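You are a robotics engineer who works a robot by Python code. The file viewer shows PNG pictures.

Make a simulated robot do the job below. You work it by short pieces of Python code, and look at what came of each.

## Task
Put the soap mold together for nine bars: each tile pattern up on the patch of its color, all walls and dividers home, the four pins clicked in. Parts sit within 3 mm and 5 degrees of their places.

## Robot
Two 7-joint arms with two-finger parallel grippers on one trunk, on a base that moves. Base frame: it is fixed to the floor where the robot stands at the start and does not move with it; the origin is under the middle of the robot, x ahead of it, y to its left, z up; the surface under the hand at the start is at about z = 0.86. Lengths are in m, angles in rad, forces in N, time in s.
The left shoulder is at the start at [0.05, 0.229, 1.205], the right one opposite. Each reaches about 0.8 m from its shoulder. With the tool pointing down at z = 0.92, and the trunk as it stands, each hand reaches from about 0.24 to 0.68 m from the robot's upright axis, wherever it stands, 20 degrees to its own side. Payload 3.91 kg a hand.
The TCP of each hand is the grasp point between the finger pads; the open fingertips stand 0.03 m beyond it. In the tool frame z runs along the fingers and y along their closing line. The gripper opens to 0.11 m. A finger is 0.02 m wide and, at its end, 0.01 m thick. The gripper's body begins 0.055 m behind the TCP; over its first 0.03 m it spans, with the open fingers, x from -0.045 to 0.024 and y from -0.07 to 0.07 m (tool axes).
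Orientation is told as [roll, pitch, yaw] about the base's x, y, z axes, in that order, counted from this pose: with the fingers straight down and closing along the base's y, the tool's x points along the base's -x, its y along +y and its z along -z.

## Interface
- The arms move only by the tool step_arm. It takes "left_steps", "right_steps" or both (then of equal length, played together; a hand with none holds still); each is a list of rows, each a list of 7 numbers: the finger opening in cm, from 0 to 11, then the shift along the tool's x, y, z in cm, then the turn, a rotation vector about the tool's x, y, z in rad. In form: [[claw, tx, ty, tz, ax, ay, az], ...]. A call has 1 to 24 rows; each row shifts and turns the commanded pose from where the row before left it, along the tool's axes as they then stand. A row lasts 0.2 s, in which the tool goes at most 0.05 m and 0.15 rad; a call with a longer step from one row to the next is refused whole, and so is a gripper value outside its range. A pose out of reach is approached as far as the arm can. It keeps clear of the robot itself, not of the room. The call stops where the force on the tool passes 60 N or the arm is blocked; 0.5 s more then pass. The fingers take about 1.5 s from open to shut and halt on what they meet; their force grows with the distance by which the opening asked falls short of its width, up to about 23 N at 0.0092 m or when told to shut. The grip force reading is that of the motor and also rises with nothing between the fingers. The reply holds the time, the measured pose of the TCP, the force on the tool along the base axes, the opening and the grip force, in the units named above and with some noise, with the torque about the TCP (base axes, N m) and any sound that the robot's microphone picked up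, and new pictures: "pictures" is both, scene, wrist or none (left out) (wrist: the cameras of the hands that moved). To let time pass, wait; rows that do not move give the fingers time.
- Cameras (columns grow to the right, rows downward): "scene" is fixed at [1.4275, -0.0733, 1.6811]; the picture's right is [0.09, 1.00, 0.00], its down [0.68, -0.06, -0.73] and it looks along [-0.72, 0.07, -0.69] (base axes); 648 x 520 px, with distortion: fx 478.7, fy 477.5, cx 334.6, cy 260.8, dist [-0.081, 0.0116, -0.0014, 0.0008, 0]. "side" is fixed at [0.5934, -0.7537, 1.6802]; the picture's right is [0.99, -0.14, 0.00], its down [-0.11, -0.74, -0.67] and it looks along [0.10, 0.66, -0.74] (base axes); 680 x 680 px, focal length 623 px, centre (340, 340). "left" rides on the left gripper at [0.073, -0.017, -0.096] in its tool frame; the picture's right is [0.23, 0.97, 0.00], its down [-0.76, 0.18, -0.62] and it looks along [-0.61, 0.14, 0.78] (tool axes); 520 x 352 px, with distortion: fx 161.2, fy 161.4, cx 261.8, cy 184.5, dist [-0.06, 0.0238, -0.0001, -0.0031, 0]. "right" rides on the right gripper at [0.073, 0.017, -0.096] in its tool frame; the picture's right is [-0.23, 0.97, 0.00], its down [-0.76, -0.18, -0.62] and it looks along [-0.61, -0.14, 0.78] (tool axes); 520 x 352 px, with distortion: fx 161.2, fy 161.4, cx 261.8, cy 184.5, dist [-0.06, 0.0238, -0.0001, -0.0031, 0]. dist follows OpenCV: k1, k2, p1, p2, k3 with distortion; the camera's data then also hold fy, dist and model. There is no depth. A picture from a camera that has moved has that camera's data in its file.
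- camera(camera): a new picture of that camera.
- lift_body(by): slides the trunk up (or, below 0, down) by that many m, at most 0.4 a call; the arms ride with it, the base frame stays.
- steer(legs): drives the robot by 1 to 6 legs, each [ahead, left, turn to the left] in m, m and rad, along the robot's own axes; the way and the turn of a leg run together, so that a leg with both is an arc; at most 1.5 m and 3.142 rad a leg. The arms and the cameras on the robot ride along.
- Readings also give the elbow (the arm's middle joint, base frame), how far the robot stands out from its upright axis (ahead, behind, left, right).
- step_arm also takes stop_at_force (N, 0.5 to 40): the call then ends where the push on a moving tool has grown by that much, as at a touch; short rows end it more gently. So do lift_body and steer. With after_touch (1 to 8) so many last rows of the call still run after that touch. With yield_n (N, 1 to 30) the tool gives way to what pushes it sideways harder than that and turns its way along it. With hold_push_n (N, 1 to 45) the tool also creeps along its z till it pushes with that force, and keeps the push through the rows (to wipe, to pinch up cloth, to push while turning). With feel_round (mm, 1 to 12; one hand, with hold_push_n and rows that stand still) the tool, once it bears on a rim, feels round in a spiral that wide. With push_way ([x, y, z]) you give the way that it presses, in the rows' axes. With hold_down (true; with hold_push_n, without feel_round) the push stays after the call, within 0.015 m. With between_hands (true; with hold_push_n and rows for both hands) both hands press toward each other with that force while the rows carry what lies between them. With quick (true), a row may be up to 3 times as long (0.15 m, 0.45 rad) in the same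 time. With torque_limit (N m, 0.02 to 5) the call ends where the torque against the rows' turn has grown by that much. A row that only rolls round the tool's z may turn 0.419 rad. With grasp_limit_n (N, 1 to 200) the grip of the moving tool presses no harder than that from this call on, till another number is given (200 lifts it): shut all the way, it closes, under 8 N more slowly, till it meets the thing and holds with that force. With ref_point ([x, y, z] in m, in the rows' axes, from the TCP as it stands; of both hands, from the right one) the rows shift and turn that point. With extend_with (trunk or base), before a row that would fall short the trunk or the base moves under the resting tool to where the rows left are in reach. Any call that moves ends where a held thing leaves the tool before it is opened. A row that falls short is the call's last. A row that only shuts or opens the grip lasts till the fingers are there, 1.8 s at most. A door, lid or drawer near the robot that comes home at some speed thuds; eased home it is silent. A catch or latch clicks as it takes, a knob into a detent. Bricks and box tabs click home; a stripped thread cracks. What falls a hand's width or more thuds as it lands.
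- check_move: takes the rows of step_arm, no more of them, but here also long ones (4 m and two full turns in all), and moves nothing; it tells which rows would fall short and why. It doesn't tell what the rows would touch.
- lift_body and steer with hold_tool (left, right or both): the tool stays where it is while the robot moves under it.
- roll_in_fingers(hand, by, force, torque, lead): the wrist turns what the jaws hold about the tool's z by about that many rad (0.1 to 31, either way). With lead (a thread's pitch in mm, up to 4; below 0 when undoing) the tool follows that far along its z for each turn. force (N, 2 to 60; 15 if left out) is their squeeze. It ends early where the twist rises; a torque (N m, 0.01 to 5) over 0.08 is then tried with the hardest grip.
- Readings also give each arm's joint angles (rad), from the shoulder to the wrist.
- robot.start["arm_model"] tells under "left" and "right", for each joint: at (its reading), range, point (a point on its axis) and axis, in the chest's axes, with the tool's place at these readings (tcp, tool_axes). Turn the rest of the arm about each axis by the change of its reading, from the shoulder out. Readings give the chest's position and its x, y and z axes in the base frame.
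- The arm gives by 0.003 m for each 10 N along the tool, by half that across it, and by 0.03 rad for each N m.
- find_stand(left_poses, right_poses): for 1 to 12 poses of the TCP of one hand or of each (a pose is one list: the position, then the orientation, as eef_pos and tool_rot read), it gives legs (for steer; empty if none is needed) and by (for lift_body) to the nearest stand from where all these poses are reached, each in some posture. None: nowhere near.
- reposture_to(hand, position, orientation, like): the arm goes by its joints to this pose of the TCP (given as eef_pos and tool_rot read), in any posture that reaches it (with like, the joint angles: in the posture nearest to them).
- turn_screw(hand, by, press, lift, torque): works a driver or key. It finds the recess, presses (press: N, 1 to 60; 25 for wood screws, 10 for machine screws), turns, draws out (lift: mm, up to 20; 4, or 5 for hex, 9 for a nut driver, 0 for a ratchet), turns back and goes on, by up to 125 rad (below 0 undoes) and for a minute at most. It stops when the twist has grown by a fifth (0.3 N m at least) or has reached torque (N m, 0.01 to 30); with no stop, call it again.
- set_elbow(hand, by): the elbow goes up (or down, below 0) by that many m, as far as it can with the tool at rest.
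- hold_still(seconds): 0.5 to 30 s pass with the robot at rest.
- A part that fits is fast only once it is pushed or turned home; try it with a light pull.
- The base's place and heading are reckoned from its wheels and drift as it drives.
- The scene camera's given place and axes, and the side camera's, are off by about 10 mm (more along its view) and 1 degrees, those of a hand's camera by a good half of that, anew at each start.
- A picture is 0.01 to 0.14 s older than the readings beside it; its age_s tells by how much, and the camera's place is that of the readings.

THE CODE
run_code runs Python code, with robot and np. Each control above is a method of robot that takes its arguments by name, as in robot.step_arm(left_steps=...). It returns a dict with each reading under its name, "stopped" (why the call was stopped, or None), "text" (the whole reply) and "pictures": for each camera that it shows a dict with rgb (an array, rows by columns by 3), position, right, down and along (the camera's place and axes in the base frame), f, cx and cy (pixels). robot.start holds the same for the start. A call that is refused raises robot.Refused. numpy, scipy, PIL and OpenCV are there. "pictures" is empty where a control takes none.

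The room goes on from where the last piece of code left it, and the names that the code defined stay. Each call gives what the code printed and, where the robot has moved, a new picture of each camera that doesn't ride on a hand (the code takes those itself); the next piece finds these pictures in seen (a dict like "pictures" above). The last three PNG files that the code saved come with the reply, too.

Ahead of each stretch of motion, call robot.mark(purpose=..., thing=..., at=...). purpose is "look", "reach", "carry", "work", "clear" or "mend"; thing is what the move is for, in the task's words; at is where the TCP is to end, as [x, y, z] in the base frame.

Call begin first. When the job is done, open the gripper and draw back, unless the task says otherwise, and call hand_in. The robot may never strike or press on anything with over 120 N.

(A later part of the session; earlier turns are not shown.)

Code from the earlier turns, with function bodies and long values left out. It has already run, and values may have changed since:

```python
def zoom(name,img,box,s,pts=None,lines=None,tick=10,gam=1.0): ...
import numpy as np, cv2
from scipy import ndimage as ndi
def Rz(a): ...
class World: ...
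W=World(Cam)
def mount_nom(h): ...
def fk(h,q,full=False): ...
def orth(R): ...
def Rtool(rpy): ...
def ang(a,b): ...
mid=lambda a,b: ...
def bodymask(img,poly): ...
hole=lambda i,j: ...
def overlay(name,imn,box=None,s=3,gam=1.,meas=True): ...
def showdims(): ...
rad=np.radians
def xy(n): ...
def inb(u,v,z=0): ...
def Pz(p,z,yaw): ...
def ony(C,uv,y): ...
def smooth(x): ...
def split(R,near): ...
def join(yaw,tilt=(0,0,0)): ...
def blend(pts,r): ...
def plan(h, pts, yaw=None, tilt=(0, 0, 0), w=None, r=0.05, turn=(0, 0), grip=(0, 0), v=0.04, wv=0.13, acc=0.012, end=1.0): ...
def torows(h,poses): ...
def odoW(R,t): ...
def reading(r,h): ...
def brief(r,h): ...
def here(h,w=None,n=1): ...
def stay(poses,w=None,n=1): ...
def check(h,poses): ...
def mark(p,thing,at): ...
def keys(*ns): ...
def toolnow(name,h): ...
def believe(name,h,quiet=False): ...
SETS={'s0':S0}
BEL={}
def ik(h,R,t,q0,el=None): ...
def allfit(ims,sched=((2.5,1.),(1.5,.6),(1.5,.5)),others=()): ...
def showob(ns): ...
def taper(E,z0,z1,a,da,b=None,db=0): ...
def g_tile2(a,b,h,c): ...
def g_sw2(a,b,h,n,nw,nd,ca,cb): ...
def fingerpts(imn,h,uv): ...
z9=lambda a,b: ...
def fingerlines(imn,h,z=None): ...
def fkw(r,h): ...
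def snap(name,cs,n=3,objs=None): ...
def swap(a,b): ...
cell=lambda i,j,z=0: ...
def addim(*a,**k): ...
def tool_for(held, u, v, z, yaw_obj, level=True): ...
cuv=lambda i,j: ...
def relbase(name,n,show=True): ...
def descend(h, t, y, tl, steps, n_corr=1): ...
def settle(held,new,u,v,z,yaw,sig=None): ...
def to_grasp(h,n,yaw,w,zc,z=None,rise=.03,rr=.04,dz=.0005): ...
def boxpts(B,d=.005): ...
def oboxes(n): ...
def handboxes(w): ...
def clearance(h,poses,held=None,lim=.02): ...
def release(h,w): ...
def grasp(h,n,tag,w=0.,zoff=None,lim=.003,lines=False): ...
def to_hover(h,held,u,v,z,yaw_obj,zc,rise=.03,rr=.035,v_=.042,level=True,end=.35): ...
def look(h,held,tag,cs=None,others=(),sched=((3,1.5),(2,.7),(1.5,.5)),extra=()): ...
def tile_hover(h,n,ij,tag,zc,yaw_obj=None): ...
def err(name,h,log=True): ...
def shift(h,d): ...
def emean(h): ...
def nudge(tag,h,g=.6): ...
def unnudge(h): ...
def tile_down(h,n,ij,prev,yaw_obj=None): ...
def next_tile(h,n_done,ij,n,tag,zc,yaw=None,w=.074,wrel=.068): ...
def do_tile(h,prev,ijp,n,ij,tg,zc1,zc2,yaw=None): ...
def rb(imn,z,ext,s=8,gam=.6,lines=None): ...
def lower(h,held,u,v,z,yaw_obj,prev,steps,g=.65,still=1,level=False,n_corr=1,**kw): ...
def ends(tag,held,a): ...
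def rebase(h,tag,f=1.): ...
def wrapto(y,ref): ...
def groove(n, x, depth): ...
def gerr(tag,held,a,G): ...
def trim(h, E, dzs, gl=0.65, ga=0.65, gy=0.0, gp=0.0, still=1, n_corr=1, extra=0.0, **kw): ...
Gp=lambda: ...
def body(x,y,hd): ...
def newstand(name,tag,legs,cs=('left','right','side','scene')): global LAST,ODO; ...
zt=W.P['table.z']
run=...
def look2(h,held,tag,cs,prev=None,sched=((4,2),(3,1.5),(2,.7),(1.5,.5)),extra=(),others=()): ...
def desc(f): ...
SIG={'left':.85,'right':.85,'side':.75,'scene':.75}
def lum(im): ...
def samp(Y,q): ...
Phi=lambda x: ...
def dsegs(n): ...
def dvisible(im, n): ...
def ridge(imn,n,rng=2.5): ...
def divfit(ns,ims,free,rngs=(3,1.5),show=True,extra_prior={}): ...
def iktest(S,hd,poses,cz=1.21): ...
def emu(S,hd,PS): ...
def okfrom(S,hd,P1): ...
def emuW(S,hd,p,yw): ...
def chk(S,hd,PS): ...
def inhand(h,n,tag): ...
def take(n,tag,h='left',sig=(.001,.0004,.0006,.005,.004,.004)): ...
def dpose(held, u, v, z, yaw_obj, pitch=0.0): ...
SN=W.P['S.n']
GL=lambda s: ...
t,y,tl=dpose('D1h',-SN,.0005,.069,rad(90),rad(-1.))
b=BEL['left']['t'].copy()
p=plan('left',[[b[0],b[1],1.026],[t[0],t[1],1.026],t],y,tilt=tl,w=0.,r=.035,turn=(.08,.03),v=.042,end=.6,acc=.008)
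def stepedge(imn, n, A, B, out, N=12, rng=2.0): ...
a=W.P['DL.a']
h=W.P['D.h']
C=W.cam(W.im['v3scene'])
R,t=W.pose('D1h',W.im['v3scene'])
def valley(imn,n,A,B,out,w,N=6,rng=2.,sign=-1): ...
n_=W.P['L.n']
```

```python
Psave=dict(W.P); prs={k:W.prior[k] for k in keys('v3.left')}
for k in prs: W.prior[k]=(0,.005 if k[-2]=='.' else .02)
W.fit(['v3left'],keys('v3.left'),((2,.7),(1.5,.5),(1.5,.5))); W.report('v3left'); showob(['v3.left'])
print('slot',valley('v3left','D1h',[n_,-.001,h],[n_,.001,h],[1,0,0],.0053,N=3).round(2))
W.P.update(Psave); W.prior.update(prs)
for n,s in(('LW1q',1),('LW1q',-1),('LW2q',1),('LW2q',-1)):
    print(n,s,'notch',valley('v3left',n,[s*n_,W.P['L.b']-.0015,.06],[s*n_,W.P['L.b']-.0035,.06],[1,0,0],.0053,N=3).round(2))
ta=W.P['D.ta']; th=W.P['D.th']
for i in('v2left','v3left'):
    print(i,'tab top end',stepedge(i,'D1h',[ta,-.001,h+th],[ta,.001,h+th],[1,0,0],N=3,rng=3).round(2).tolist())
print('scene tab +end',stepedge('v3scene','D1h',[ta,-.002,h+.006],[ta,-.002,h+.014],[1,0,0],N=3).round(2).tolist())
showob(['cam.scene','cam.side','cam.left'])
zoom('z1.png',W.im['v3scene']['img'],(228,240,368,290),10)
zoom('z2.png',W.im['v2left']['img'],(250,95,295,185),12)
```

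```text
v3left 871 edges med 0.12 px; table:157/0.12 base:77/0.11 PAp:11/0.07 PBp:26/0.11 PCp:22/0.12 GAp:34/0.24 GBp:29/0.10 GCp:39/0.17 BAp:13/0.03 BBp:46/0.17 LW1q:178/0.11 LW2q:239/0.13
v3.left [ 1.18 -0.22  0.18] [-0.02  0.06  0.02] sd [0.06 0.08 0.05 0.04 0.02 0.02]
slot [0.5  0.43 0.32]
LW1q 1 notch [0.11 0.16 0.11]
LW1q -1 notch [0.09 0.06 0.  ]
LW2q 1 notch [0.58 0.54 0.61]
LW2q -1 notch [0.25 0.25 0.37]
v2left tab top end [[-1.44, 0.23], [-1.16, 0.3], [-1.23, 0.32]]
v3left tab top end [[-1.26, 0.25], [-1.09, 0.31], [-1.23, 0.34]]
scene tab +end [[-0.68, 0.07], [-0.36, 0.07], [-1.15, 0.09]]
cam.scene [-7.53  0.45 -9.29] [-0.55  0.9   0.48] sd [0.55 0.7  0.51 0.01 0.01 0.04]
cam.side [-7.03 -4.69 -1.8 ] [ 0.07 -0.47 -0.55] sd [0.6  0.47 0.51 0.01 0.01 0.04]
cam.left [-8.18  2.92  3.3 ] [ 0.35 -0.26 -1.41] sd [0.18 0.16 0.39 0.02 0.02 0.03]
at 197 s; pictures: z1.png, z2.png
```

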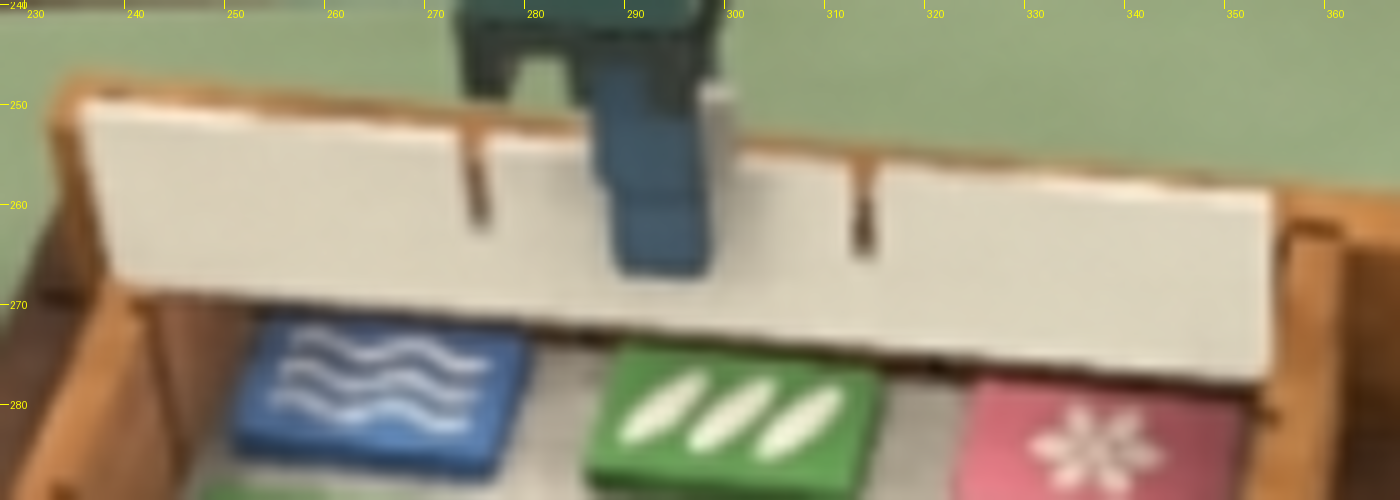

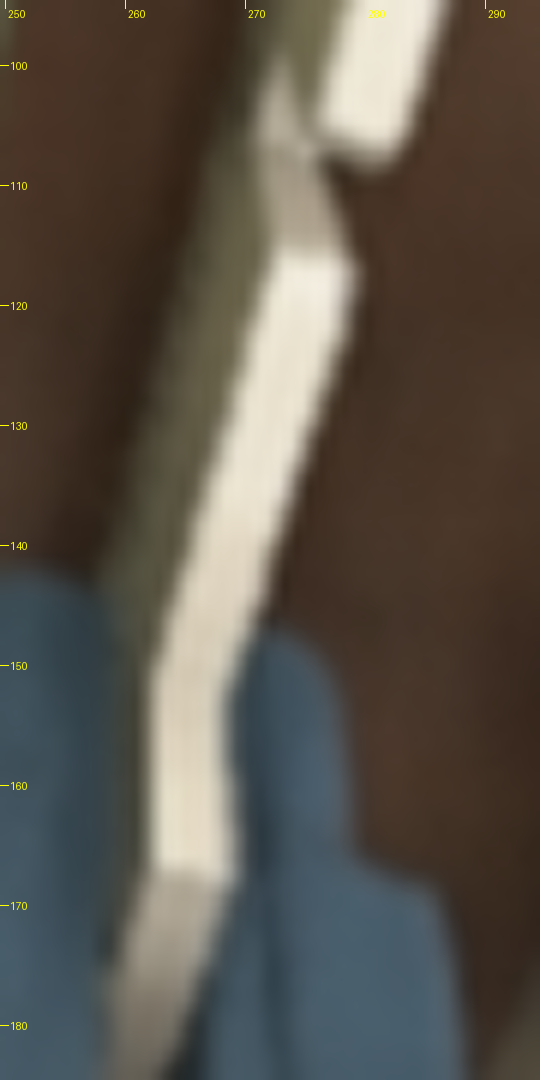

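```python
dh=W.P['D.h']-.0496; W.P['D.h']=.0496; W.prior['D.h']=(.0496,.0002); W.P['DL.a']=.1283; W.P['DS.a']=.0907; W.P['D.nw']=.0027; W.P['D.ta']=.016
for n in('D2','D3','D4'): W.P[n+'.z']=dh
W.P['D1h.z']+=dh; W.P['D1h.x']+=.00115
_ridge=ridge
def ridge(imn,n,rng=2.5):
    A,En=_ridge(imn,n,rng)
    if W.ob[n][0]=='dl': En=[e for e in En if (e[0],e[1]) in((0,-1),(4,1),(2,-1),(2,1))]
    return A,En
def divx(tag,n,h='left'):
    k=W.ob[n][0]; a=W.P['DL.a' if k=='dl' else 'DS.a']; H=W.P['D.h']; ta=W.P['D.ta']; th=W.P['D.th']; o={}
    o['tab']=stepedge(tag+h,n,[ta,-.001,H+th],[ta,.001,H+th],[1,0,0],N=3,rng=3)[:,0].mean()
    cam=tag+('scene' if k=='dl' else 'side'); s_=W.P['L.n' if k=='dl' else 'S.n']; z0,z1=(.03,.044) if k=='dl' else(.005,.018)
    if cam in W.im:
        for s in(-1,1): o['slot%d'%s]=np.nanmedian(valley(cam,n,[s*s_,0,z0],[s*s_,0,z1],[1,0,0],.004))
    print('  along offsets (mm, part x):',{k:round(float(v),2) for k,v in o.items()}); return o
divx('v3','D1h')
for k,s in (('x',.0001),('y',.0003),('z',.0006),('rx',.004),('ry',.008),('rz',.002)): W.prior['D1h.'+k]=(W.P['D1h.'+k],s)
ob=divfit(['D1h'],['v3left','v3side','v3scene'],keys('D1h'))
relbase('v3','D1h'); E=gerr('v3','D1h',.1283,GL(-1))
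print(stepedge('v3scene','D1h',[-.12,-.002,0],[.12,-.002,0],[0,0,-1])[:,0].round(2))
```

```text
along offsets (mm, part x): {'tab': 0.06, 'slot-1': -0.18, 'slot1': 0.17}
   v3left D1h 46 ridge mean -0.01 rms 0.11 x 18..86 ends []
   v3side D1h 14 ridge mean 0.02 rms 0.09 x -120..-24 ends [(0, -1, 0.2)]
   v3scene D1h 20 ridge mean -0.02 rms 0.12 x -123..118 ends [(0, -1, 0.1), (4, 1, -0.0)]
  D1h.x=-0.26±0.10 D1h.y=0.05±0.17 D1h.z=-54.33±0.18 D1h.rx=0.06±0.19 D1h.ry=-0.24±0.11 D1h.rz=179.93±0.04
D1h in base (mm) [-28.91  -1.67  72.06] yaw 90.09 tilt about u,v [ 0.86 -0.03]
  ends: sideways [-0.81 -0.51] (n=[-1. -0.]) along -1.76 ([-0.  1.]) height [70.1 74. ]
[ 0.9  -0.27 -0.37 -0.73 -0.61 -1.01 -0.94 -0.78 -0.49 -0.38 -0.09 -0.22]
at 197 s; pictures: none, as the robot has not moved
```

```python
E['al']-=.0005
trim('left',E,[3.5,3,2.1],gl=.65,ga=.85,gy=0,gp=0,still=2,n_corr=2)
def dlook(tag,prev,held,G,a,cs=('left','side','scene'),h='left',fit=False):
    look2(h,None,tag,list(cs),prev)
    if fit: divfit([held],SETS[tag],[held+'.'+k for k in('y','z','rx','ry','rz')],rngs=(2,))
    else:
        for i in SETS[tag]:
            A,En=ridge(i,held,2.); 
            if len(A):
                im=W.im[i]; C=W.cam(im); R,t=W.pose(held,im); r=((C.proj(np.c_[A[:,0],0*A[:,0],A[:,1]]@R.T+t)-A[:,2:4])*A[:,4:6]).sum(1); lo=A[:,0]<np.median(A[:,0])
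                print('  ',i,'ridge residual px: %.2f | %.2f'%(r[lo].mean() if lo.any() else np.nan,r[~lo].mean()),end='')
        print()
    divx(tag,held,h); relbase(tag,held); return gerr(tag,held,a,G)
E=dlook('v4','v3','D1h',GL(-1),.1283)
```

```text
t=198.5 left stopped: None pos [ 662.8 -101.4 1000.6] yaw -103.09 tilt [0.11 0.69] F [0.5, 0.2, -0.8] Tq [-0.01, 0.0, 0.01] w 0.0033 grip 22.7 q [1.524, 0.435, -1.567, 1.937, 1.524, -1.581, -0.033] elbow [0.6926, 0.1905, 1.191] chest [0.2771, -0.0482, 1.2037]
   > left joints allow a turn about the tool's z of: [2.967, -2.967]
v4left 879 edges med 0.14 px; table:151/0.15 base:81/0.14 PAp:13/0.09 PBp:23/0.10 PCp:24/0.11 GAp:33/0.24 GBp:29/0.08 GCp:42/0.21 BAp:24/0.08 BBp:50/0.20 LW1q:168/0.15 LW2q:239/0.13 SW2p:2/0.03
seen - commanded [ 0.48 -0.62 -0.23] [-0.24 -0.02  0.07]  seen - read [ 1.48 -0.54 -0.89] [-0.09  0.02  0.01]
   v4left ridge residual px: -0.01 | 0.05   v4side ridge residual px: -0.10 | -0.06   v4scene ridge residual px: -0.01 | -0.03
  along offsets (mm, part x): {'tab': 0.01, 'slot-1': -0.54, 'slot1': 0.22}
D1h in base (mm) [-29.27   0.44  64.48] yaw 90.06 tilt about u,v [ 0.85 -0.05]
  ends: sideways [-0.39 -0.21] (n=[-1. -0.]) along 0.35 ([-0.  1.]) height [62.6 66.4]
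at 199 s; pictures: scene, side
```

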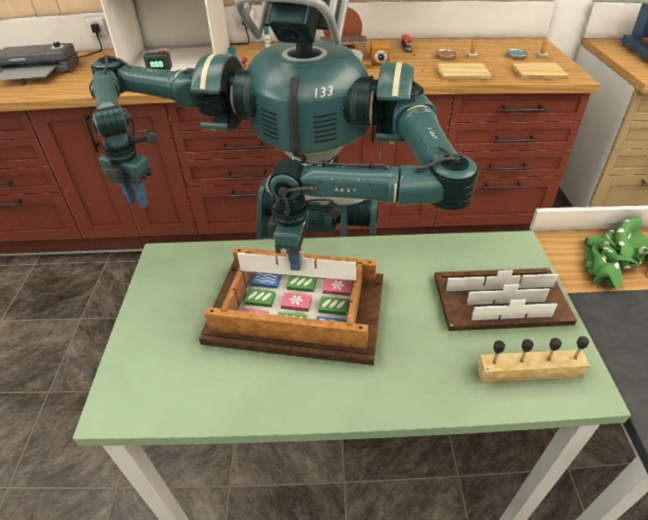

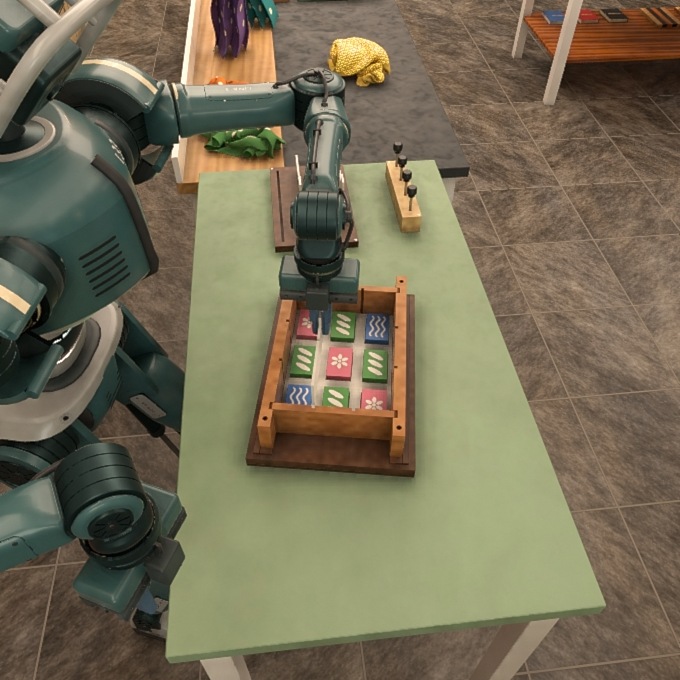

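```python
trim('left',E,[1.2,1,1,1,.9],gl=.5,ga=0,gy=0,gp=0,still=1,n_corr=1,stop_at_force=3)
E=dlook('v5','v4','D1h',GL(-1),.1283)
```

```text
t=199.9 left stopped: None pos [ 663.8 -102.6  994.5] yaw -103.09 tilt [0.11 0.69] F [-0.2, -0.1, -0.2] Tq [-0.03, 0.03, 0.03] w 0.0033 grip 23.3 q [1.515, 0.431, -1.574, 1.936, 1.511, -1.576, -0.031] elbow [0.6898, 0.1935, 1.1882] chest [0.2771, -0.0482, 1.2037]
   > left joints allow a turn about the tool's z of: [2.967, -2.967]
v5left 878 edges med 0.13 px; table:150/0.14 base:81/0.10 PAp:14/0.06 PBp:27/0.13 PCp:24/0.26 GAp:32/0.38 GBp:32/0.12 GCp:38/0.20 BAp:21/0.14 BBp:53/0.16 LW1q:174/0.17 LW2q:232/0.11
seen - commanded [-0.14 -1.34 -0.11] [-0.24 -0.03  0.08]  seen - read [-0.1  -0.13  0.06] [-0.08  0.02  0.05]
   v5left ridge residual px: -0.01 | 0.07   v5side ridge residual px: -0.12 | -0.08   v5scene ridge residual px: -0.27 | -0.00
  along offsets (mm, part x): {'tab': 0.02, 'slot-1': -0.41, 'slot1': 0.26}
D1h in base (mm) [-29.85  -0.4   59.5 ] yaw 90.07 tilt about u,v [ 0.85 -0.06]
  ends: sideways [0.16 0.4 ] (n=[-1. -0.]) along -0.49 ([-0.  1.]) height [57.6 61.4]
at 200 s; pictures: scene, side
```

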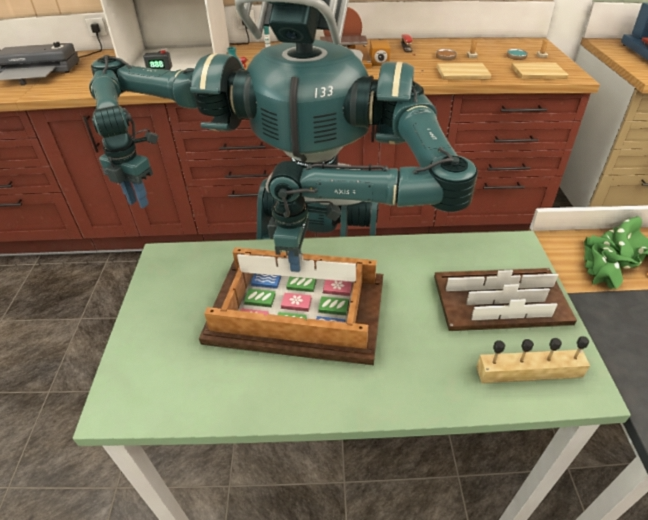

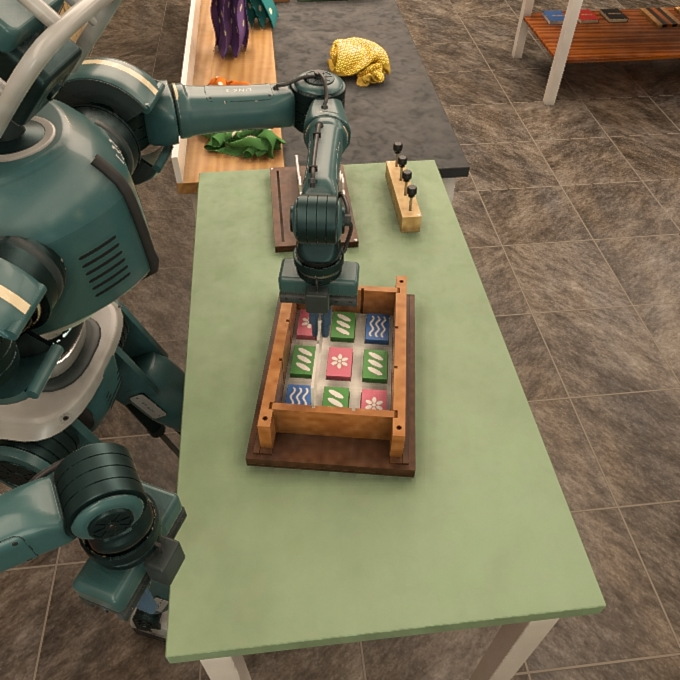

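```python
trim('left',E,[.3,.7,1,1,1,.8],gl=1.15,ga=.3,gy=0,gp=0,still=1,n_corr=1,stop_at_force=3)
E=dlook('v6','v5','D1h',GL(-1),.1283)
```

```text
t=201.5 left stopped: None pos [ 662.1 -102.7  989.4] yaw -103.21 tilt [0.11 0.74] F [0.1, 0.3, 0.2] Tq [-0.03, 0.0, -0.02] w 0.0033 grip 23.3 q [1.506, 0.433, -1.581, 1.937, 1.501, -1.569, -0.031] elbow [0.6902, 0.1924, 1.183] chest [0.2772, -0.0482, 1.2037]
   > left joints allow a turn about the tool's z of: [2.967, -2.967]
v6left 901 edges med 0.12 px; table:159/0.15 base:80/0.10 PAp:15/0.07 PBp:26/0.07 PCp:22/0.17 GAp:35/0.27 GBp:30/0.11 GCp:41/0.14 BAp:19/0.10 BBp:56/0.08 LW1q:176/0.16 LW2q:242/0.11
seen - commanded [-0.66 -0.67  0.19] [-0.23 -0.06  0.05]  seen - read [1.15 0.86 0.49] [-0.08 -0.01  0.05]
   v6left ridge residual px: -0.04 | 0.02   v6side ridge residual px: -0.05 | -0.01   v6scene ridge residual px: -0.06 | -0.12
  along offsets (mm, part x): {'tab': 0.02, 'slot-1': -0.55, 'slot1': 0.44}
D1h in base (mm) [-30.16   0.3   55.01] yaw 90.04 tilt about u,v [ 0.87 -0.09]
  ends: sideways [0.54 0.64] (n=[-1. -0.]) along 0.21 ([-0.  1.]) height [53.1 57. ]
at 202 s; pictures: scene, side
```

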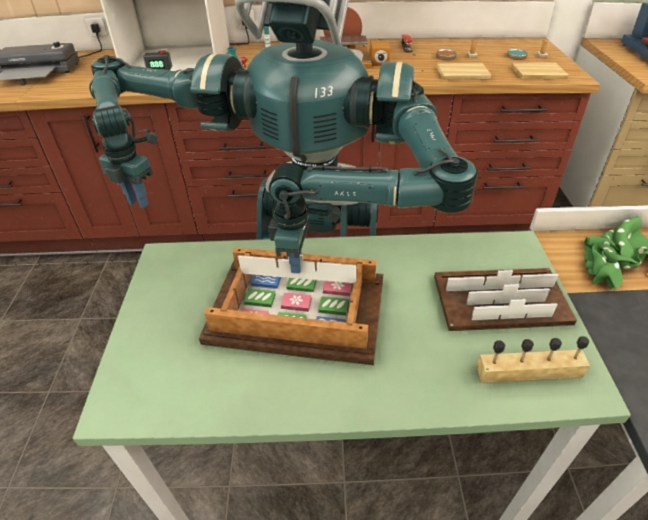

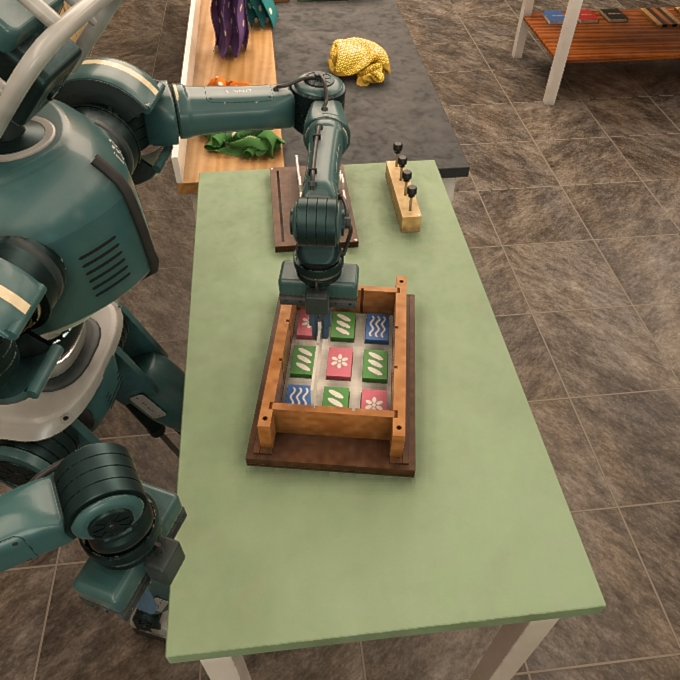

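```python
E['al']=-.0006
trim('left',E,[3,4,5,5,5,5,5,5,4,3,2.5,2,1.2,1,1,.8],gl=.6,ga=1,gy=0,gp=1,still=0,n_corr=4,stop_at_force=6)
E=dlook('v7','v6','D1h',GL(-1),.1283)
```

```text
t=205.4 left stopped: stopped in row 16 (left hand): the force on the tool changed by as much as was asked; the commanded pose now lies on the row's line, as far along as the tool got pos [ 663.9 -101.4  939.7] yaw -103.03 tilt [ 0.17 -0.23] F [0.1, 0.3, -0.1] Tq [-0.06, -0.01, -0.02] w 0.0033 grip 22.7 q [1.414, 0.438, -1.641, 1.911, 1.389, -1.487, -0.051] elbow [0.6912, 0.1959, 1.1582] chest [0.277, -0.0482, 1.2036]
   > left joints allow a turn about the tool's z of: [2.967, -3.142]
   > stopped in row 16 (left hand): the force on the tool changed by as much as was asked; the commanded pose now lies on the row's line, as far along as the tool got
v7left 1027 edges med 0.12 px; table:103/0.10 base:124/0.07 PAp:26/0.04 PBp:49/0.08 PCp:23/0.30 GAp:59/0.29 GBp:79/0.11 GCp:42/0.21 BAp:17/0.08 BBp:105/0.12 LW1q:218/0.15 LW2q:182/0.12
seen - commanded [ 0.51 -1.24 -0.01] [-0.16 -0.08  0.07]  seen - read [ 0.91 -0.38  0.16] [ 0.03  0.02 -0.02]
   v7left ridge residual px: 0.03 | 0.11   v7side ridge residual px: -0.09 | -0.04   v7scene ridge residual px: 0.01 | 0.17
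  along offsets (mm, part x): {'tab': -0.07, 'slot-1': -0.28, 'slot1': 0.36}
D1h in base (mm) [-28.53  -0.14   4.69] yaw 90.06 tilt about u,v [ 0.07 -0.09]
  ends: sideways [-1.13 -0.95] (n=[-1. -0.]) along -0.23 ([-0.  1.]) height [4.5 4.9]
at 205 s; pictures: scene, side
```

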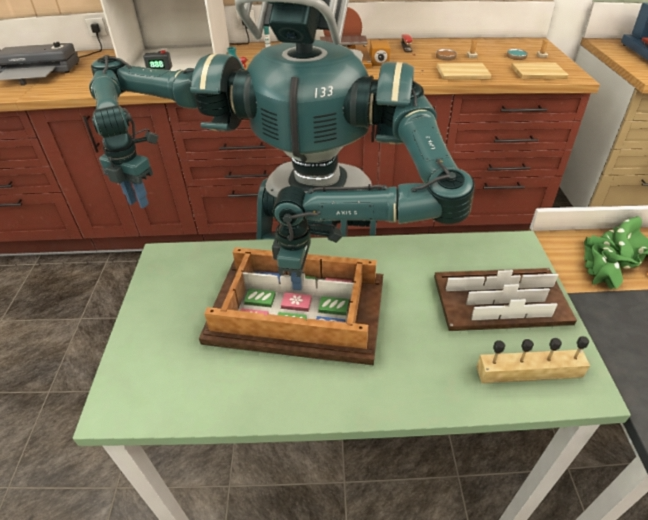

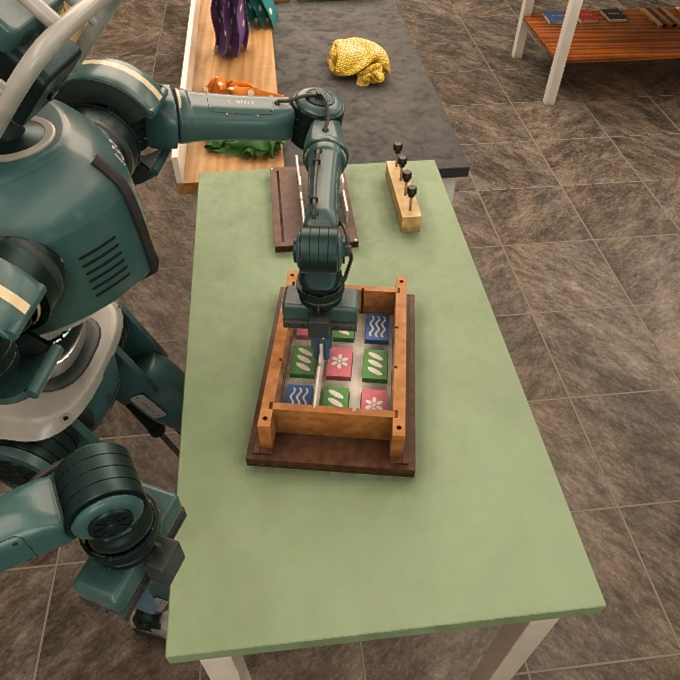

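```python
def dgrasp_pt(n):
    R,t=W.pose(n); c=t+R@np.array([0,0,.045]); return np.array([c[0],c[1],zt+.060])
OFF=np.array([-.0012,.001,.0005])
l,yw,tl=relbase('v7','D1h')
mark('clear','long divider',BEL['left']['t']+[0,0,.06]); release('left',.02)
settle('D1h','D1p',l[0],l[1],.0043,rad(90),sig=[.001,.001,.0007,.02,.002,.005])
b=BEL['left']['t'].copy(); g=dgrasp_pt('D2')+OFF
p=plan('left',[[b[0],b[1],1.005],[g[0],g[1],1.005],g],rad(-92.5),w=.02,r=.035,turn=(.06,.06),v=.044,end=.5)
print(len(p)); check('left',p); clearance('left',p)
mark('reach','long divider',g); run('left',stay(p,n=1))
look2('left',None,'w1',['left','side','scene'],'v2')
ob=divfit(['D2'],['w1left','w1side','w1scene','u5left'],['D2.'+k for k in('x','y','rz','rx')],rngs=(3,1.5))
divx('w1','D2'); inhand('left','D2','w1')
ob=divfit(['D1p'],['w1side','w1scene'],keys('D1p'))
```

```text
D1h in base (mm) [-28.53  -0.14   4.69] yaw 90.06 tilt about u,v [ 0.07 -0.09]
19
19 rows: every row is in reach
clearance (row:mm): {'hand-PBp': '0:19', 'hand-GAp': '0:19', 'hand-D1p': '0:7 1:7 2:6 3:17', 'hand-D2': '14:11 15:7 16:7 17:7 18:7', 'hand-D3': '16:18 17:18 18:18', 'hand-rack': '17:18 18:14'}
t=210.4 left stopped: None pos [681.3 366.7 919.6] yaw -92.89 tilt [-0.06 -0.23] F [0.2, 0.3, -0.2] Tq [-0.01, 0.01, 0.03] w 0.0206 grip 0.0 q [1.412, 1.819, -1.765, 1.988, 1.466, -1.237, -1.175] elbow [0.4082, 0.4703, 1.211] chest [0.2771, -0.0481, 1.2041]
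   > left joints allow a turn about the tool's z of: [1.745, -4.189]
w1left 301 edges med 0.08 px; table:41/0.04 rack:91/0.10 block:169/0.07
seen - commanded [ 0.26  0.33 -0.23] [-0.2   0.09 -0.34]  seen - read [-0.55  0.02 -0.41] [-0.02  0.06  0.04]
   w1left D2 68 ridge mean 0.00 rms 0.08 x -36..88 ends []
   w1side D2 9 ridge mean 0.03 rms 0.06 x -112..2 ends [(0, -1, 0.22)]
   w1scene D2 19 ridge mean 0.01 rms 0.12 x -117..122 ends [(0, -1, -0.47), (4, 1, 0.07)]
   u5left D2 74 ridge mean -0.02 rms 0.07 x -120..110 ends [(2, -1, -0.03), (2, 1, -0.18)]
  D2.x=681.38±0.32 D2.y=365.23±0.23 D2.rz=87.50±0.04 D2.rx=0.20±0.34
  along offsets (mm, part x): {'tab': 0.64, 'slot-1': 0.15, 'slot1': 1.28}
D2 in hand [  1.34   0.93 -55.81] yaw -179.67 tilt [ 0.12 -0.2 ]
   w1side D1p 32 ridge mean 0.00 rms 0.09 x -119..122 ends [(2, -1, 0.0), (2, 1, -0.1)]
   w1scene D1p 36 ridge mean 0.01 rms 0.12 x -117..121 ends [(2, -1, -0.09), (2, 1, -0.11)]
  D1p.x=-28.96±0.60 D1p.y=0.32±0.39 D1p.z=4.77±0.25 D1p.rx=-0.11±0.66 D1p.ry=0.02±0.10 D1p.rz=90.13±0.08
at 210 s; pictures: scene, side
```

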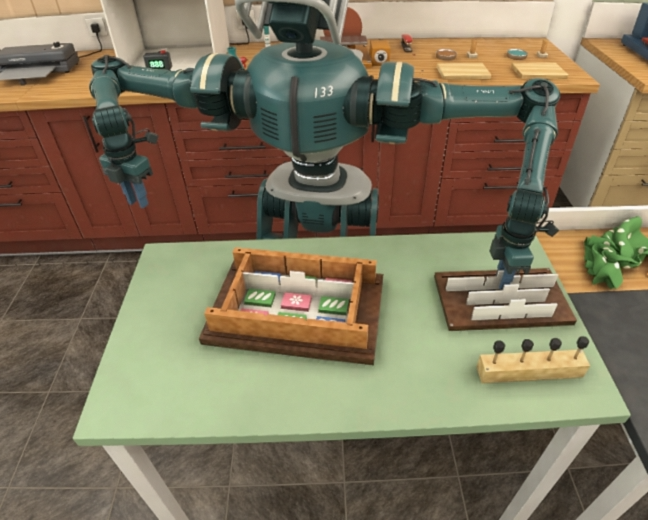

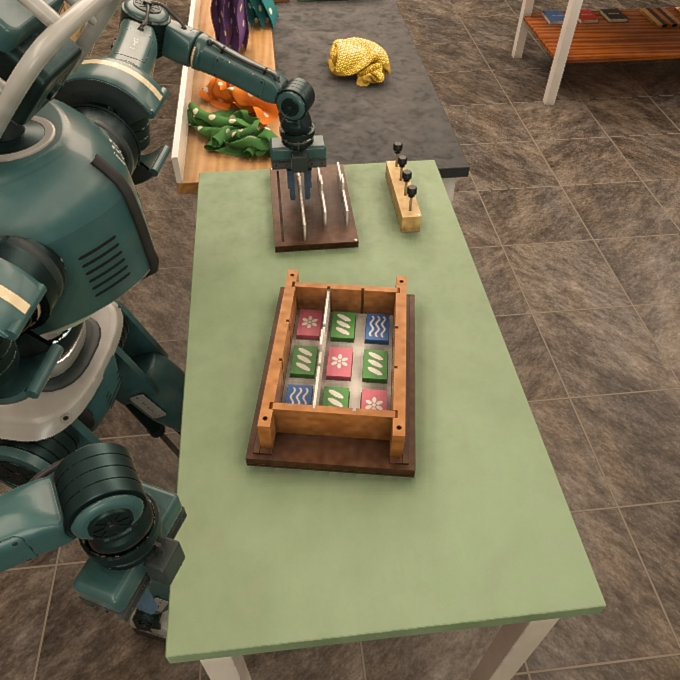

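```python
def shut(h,d):
    b=BEL[h]; y0,t0=split(b['R'],b['yaw']); tt=b['t']+Rz(y0)@np.array([d[0],d[1],0])
    return run(h,([(tt,y0,t0,b['w']*.75)] if np.hypot(*d)>0 else [])+[(tt,y0,t0,0.)])
def holdfit(n,tag,prev,h='left'):
    look2(h,None,tag,[h,'side','scene'],prev); take(n,tag,h); N=n+'h'
    W.prior[N+'.x']=(W.P[N+'.x'],.0005); divfit([N],SETS[tag],keys(N)); o=divx(tag,N,h)
    W.P[N+'.x']-=o['tab']*1e-3; showob([N])
shut('left',(0,.0007)); holdfit('D2','w2','w1')
```

```text
t=211.4 left stopped: None pos [682.1 366.  920.1] yaw -92.66 tilt [-0.06 -0.17] F [-0.1, 0.4, -0.2] Tq [-0.03, 0.02, 0.02] w 0.0038 grip 22.9 q [1.41, 1.817, -1.761, 1.986, 1.466, -1.237, -1.169] elbow [0.4093, 0.4696, 1.2109] chest [0.2771, -0.0482, 1.204]
   > left joints allow a turn about the tool's z of: [1.745, -4.189]
w2left 310 edges med 0.08 px; table:46/0.06 rack:97/0.11 block:167/0.08
seen - commanded [ 0.45 -0.18 -0.03] [-0.18  0.05 -0.08]  seen - read [-0.34  0.01 -0.85] [-0.03  0.01  0.08]
D2 in hand [ 8.700e-01 -3.000e-02 -5.601e+01] yaw -179.92 tilt [ 0.16 -0.18]
   w2left D2h 56 ridge mean 0.01 rms 0.08 x 18..88 ends []
   w2side D2h 8 ridge mean -0.03 rms 0.06 x -112..-54 ends [(0, -1, 0.23)]
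   w2scene D2h 20 ridge mean -0.00 rms 0.07 x -117..122 ends [(0, -1, -0.38), (4, 1, -0.01)]
  D2h.x=1.01±0.39 D2h.y=0.12±0.22 D2h.z=-55.96±0.20 D2h.rx=0.05±0.25 D2h.ry=-0.26±0.12 D2h.rz=180.06±0.05
  along offsets (mm, part x): {'tab': -0.48, 'slot-1': -0.0, 'slot1': 1.22}
D2h [  1.49   0.12 -55.96] [ 5.0000e-02 -2.6000e-01  1.8006e+02] sd [0. 0. 0. 0. 0. 0.]
at 211 s; pictures: scene, side
```

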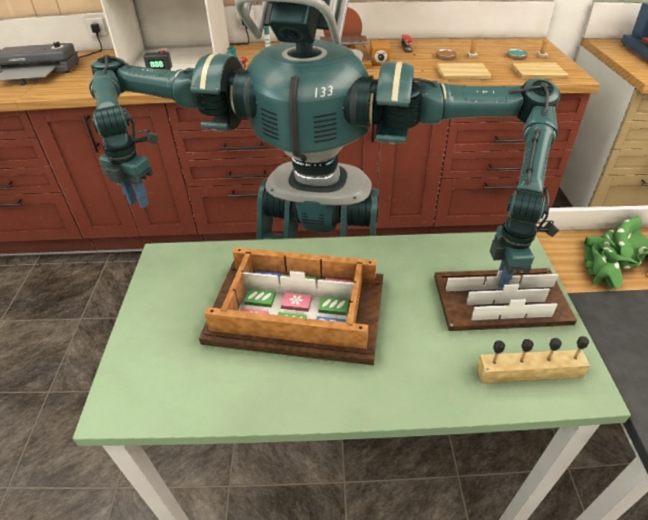

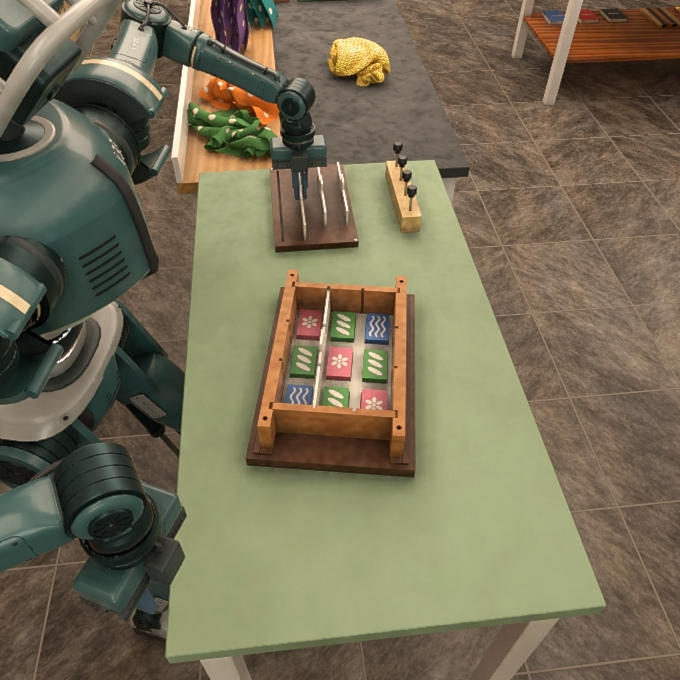

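```python
def swcheck(tag):
    o=[np.nanmean(valley(tag+'side','SW2p',[-SN,W.P['S.b'],.015],[-SN,W.P['S.b'],.052],[1,0,0],.005,N=12)),
       np.nanmean(valley(tag+'side','SW1p',[SN,W.P['S.b']-.0015,.06],[SN,W.P['S.b']-.0035,.06],[1,0,0],.005,N=3,sign=1)),
       np.nanmean(valley(tag+'scene','SW1p',[SN,W.P['S.b'],.025],[SN,W.P['S.b'],.052],[1,0,0],.005,N=12))]
    print(tag,'SW2 groove (u): %.2f  SW1 notch: %.2f  SW1 groove scene: %.2f'%(-o[0],o[1],o[2]))
for tg in('u5','v0','v1','v2','w1','w2'): swcheck(tg)
W.fit(['w1side','w1scene','w2side','w2scene'],['SW1p.y','SW1p.rz','SW2p.y','SW2p.rz','LW1q.x','LW1q.y','LW2q.x','LW2q.y'],((2,.7),(1.5,.5))); showob(['SW1p','SW2p','LW1q','LW2q'])
d=W.im['w2side']['img']; zoom('z1.png',d,(280,275,410,425),7)
```

```text
u5 SW2 groove (u): 0.17  SW1 notch: -0.10  SW1 groove scene: 0.11
v0 SW2 groove (u): 0.12  SW1 notch: -0.12  SW1 groove scene: 0.11
v1 SW2 groove (u): 0.13  SW1 notch: -0.10  SW1 groove scene: 0.13
v2 SW2 groove (u): 0.10  SW1 notch: -0.10  SW1 groove scene: 0.10
w1 SW2 groove (u): 0.54  SW1 notch: 1.10  SW1 groove scene: 1.10
w2 SW2 groove (u): 0.55  SW1 notch: 1.12  SW1 groove scene: 1.14
SW1p [ 0.0000e+00 -1.3017e+02  1.0000e-02] [ 0.03  0.   -0.14] sd [1.5  0.05 0.11 0.05 0.03 0.06]
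SW2p [-8.0000e-02  1.3028e+02  8.0000e-02] [ -0.     0.   179.99] sd [0.18 0.07 0.12 0.05 0.03 0.08]
LW1q [-9.587e+01 -8.000e-02  1.000e-02] [ -0.     0.   -89.98] sd [0.04 0.1  0.1  0.03 0.02 0.03]
LW2q [95.76 -0.14  0.16] [ 0.000e+00 -1.000e-02  9.004e+01] sd [0.06 0.11 0.08 0.03 0.02 0.03]
at 211 s; pictures: z1.png
```

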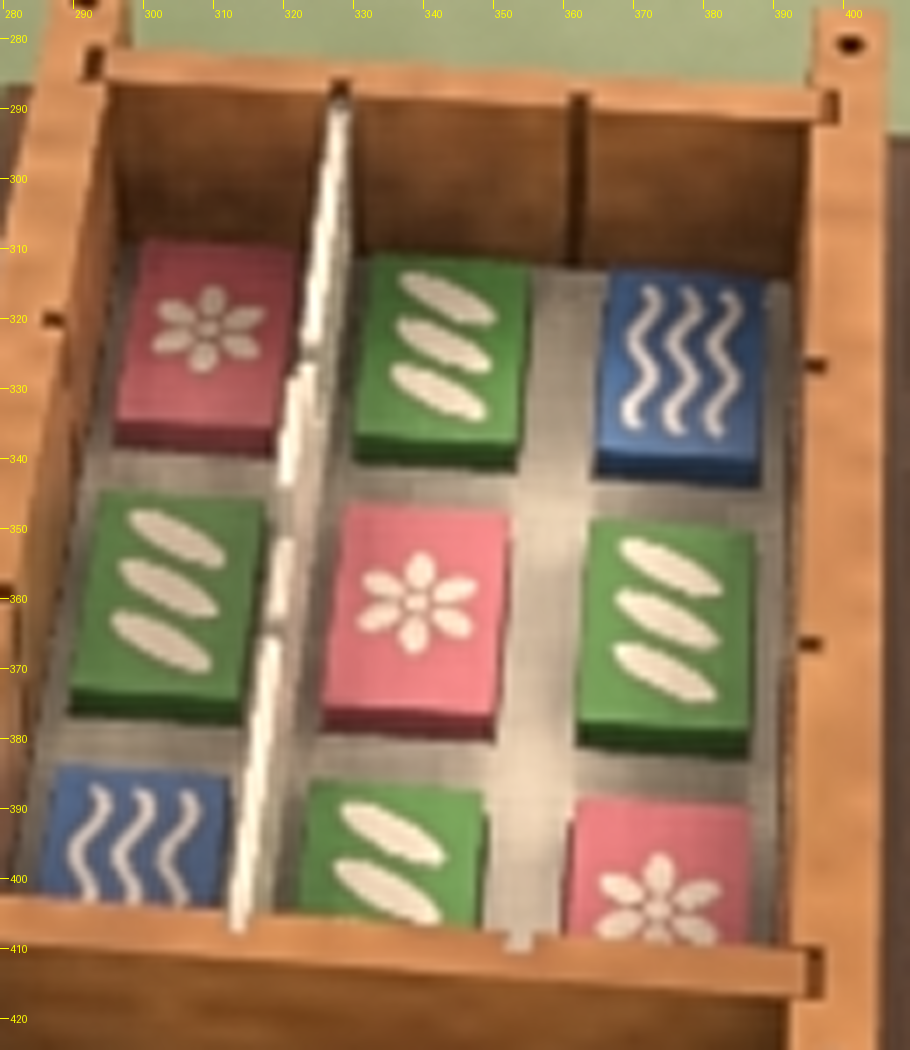

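```python
W.P['SW1p.x']=.0011; W.P['SW2p.x']=.0004; W.prior['SW1p.x']=(.0011,.0002); W.prior['SW2p.x']=(.0004,.0002)
OFFM=np.array([-.0002,.0009,.0002])
def gtarget(G):
    c=(G[0]+G[1])/2; d=G[1]-G[0]; return c[0],c[1],np.arctan2(d[1],d[0])
u_,v_,yw=gtarget(GL(1)); print(u_,v_,np.degrees(yw))
W.P['D2h.x']=.0009
t,y,tl=dpose('D2h',u_,v_+.0003,.067,yw,rad(-1.)); t=t+OFFM
b=BEL['left']['t'].copy()
p=plan('left',[[b[0],b[1],1.026],[t[0],t[1],1.026],t],y,tilt=tl,w=0.,r=.035,turn=(.08,.03),v=.042,end=.6,acc=.008)
print(len(p)); check('left',p); clearance('left',p,'D2h')
```

```text
0.030282734172787686 1.7537958581961832e-05 90.15543477568042
21
21 rows: every row is in reach
clearance (row:mm): {'hand-rack': '0:17', 'held-table': '0:7 1:15', 'held-rack': '0:-8 1:-1 2:16', 'held-SW1p': '18:16 19:8 20:5', 'held-SW2p': '18:20 19:12 20:9'}
at 211 s; pictures: scene, side
```

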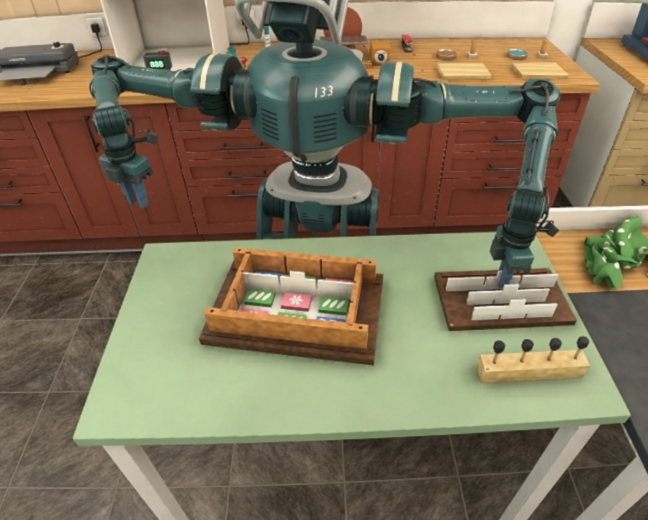

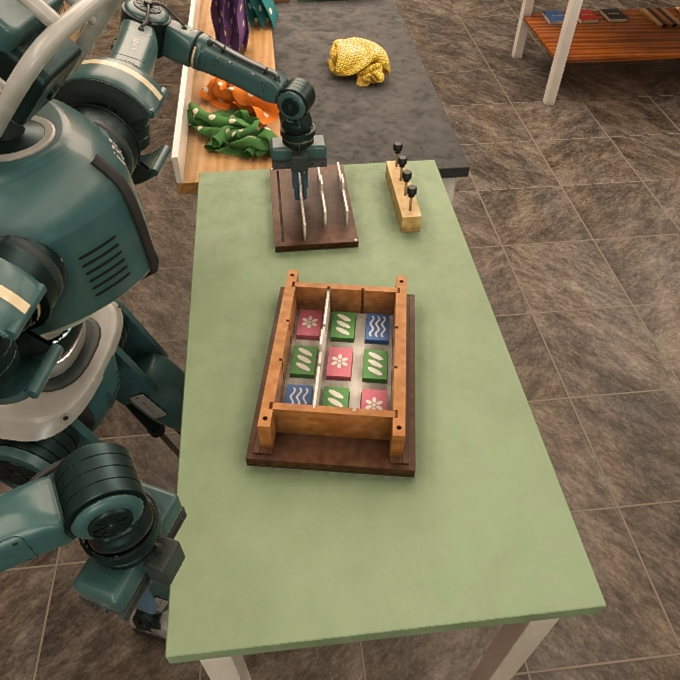

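```python
mark('carry','long divider',t-[0,0,.063]); run('left',stay(p,n=2))
for k,s in (('x',.0001),('y',.0003),('z',.0006),('rx',.004),('ry',.008),('rz',.002)): W.prior['D2h.'+k]=(W.P['D2h.'+k],s)
E=dlook('w3','v3','D2h',GL(1),.1283,fit=True)
a=W.P['DL.a']
for nm,A,B,out in (('bottom',[-.11,-.002,0],[.11,-.002,0],[0,0,-1]),('+end',[a,-.002,.008],[a,-.002,.042],[1,0,0]),('-end',[-a,-.002,.008],[-a,-.002,.042],[-1,0,0])):
    o=stepedge('w3scene','D2h',A,B,out); print(nm,o[:,0].round(2),'median %.2f'%np.median(o[:,0]),o[:,1].mean().round(2))
overlay('o1.png','w3left',(100,0,420,240),4,meas=False)
overlay('o2.png','w3scene',(215,215,385,340),7,meas=False)
```

```text
t=216.1 left stopped: None pos [ 721.  -113.7 1004.2] yaw -103.27 tilt [0.4  0.69] F [-0.1, -0.2, -0.8] Tq [-0.03, 0.02, 0.02] w 0.0035 grip 23.0 q [1.527, 0.398, -1.539, 1.714, 1.525, -1.602, -0.223] elbow [0.6936, 0.1832, 1.189] chest [0.2778, -0.0485, 1.2011]
   > left joints allow a turn about the tool's z of: [2.618, -3.142]
w3left 853 edges med 0.13 px; table:156/0.10 base:118/0.17 PBp:35/0.16 PCp:16/0.09 GAp:12/0.24 GBp:22/0.08 GCp:25/0.47 GDp:21/0.14 BAp:13/0.10 BBp:45/0.08 LW1q:191/0.18 LW2q:199/0.09
seen - commanded [ 0.12 -0.79 -0.17] [-0.11 -0.35 -0.01]  seen - read [ 1.32 -0.7  -0.31] [-0.02  0.01  0.11]
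   w3left D2h 52 ridge mean 0.02 rms 0.12 x 18..87 ends []
   w3side D2h 16 ridge mean -0.03 rms 0.13 x -120..-24 ends [(0, -1, -0.39)]
   w3scene D2h 23 ridge mean 0.01 rms 0.16 x -123..120 ends [(0, -1, -0.01), (4, 1, 0.08)]
  D2h.y=0.16±0.17 D2h.z=-56.09±0.19 D2h.rx=0.07±0.19 D2h.ry=-0.30±0.11 D2h.rz=180.04±0.04
  along offsets (mm, part x): {'tab': -0.53, 'slot-1': -1.31, 'slot1': -0.25}
D2h in base (mm) [30.57  0.39 66.9 ] yaw 90.14 tilt about u,v [ 1.01 -0.34]
  ends: sideways [-0.24 -0.33] (n=[-1. -0.]) along 0.37 ([-0.  1.]) height [64.6 69.2]
bottom [-1.42 -1.41 -1.25 -2.15 -0.48 -0.46 -2.53 -0.45 -0.43 -0.6  -0.63 -0.88] median -0.75 0.35
+end [ 0.08  0.28  0.34  0.35  0.37  0.45  0.5   0.52  0.47  0.2  -0.03 -0.  ] median 0.35 0.35
-end [ 0.44  0.41  0.17 -0.05 -0.13 -0.08  0.03 -0.07 -0.19 -0.25 -0.16 -0.31] median -0.08 0.47
at 216 s; pictures: scene, side, o1.png, o2.png
```

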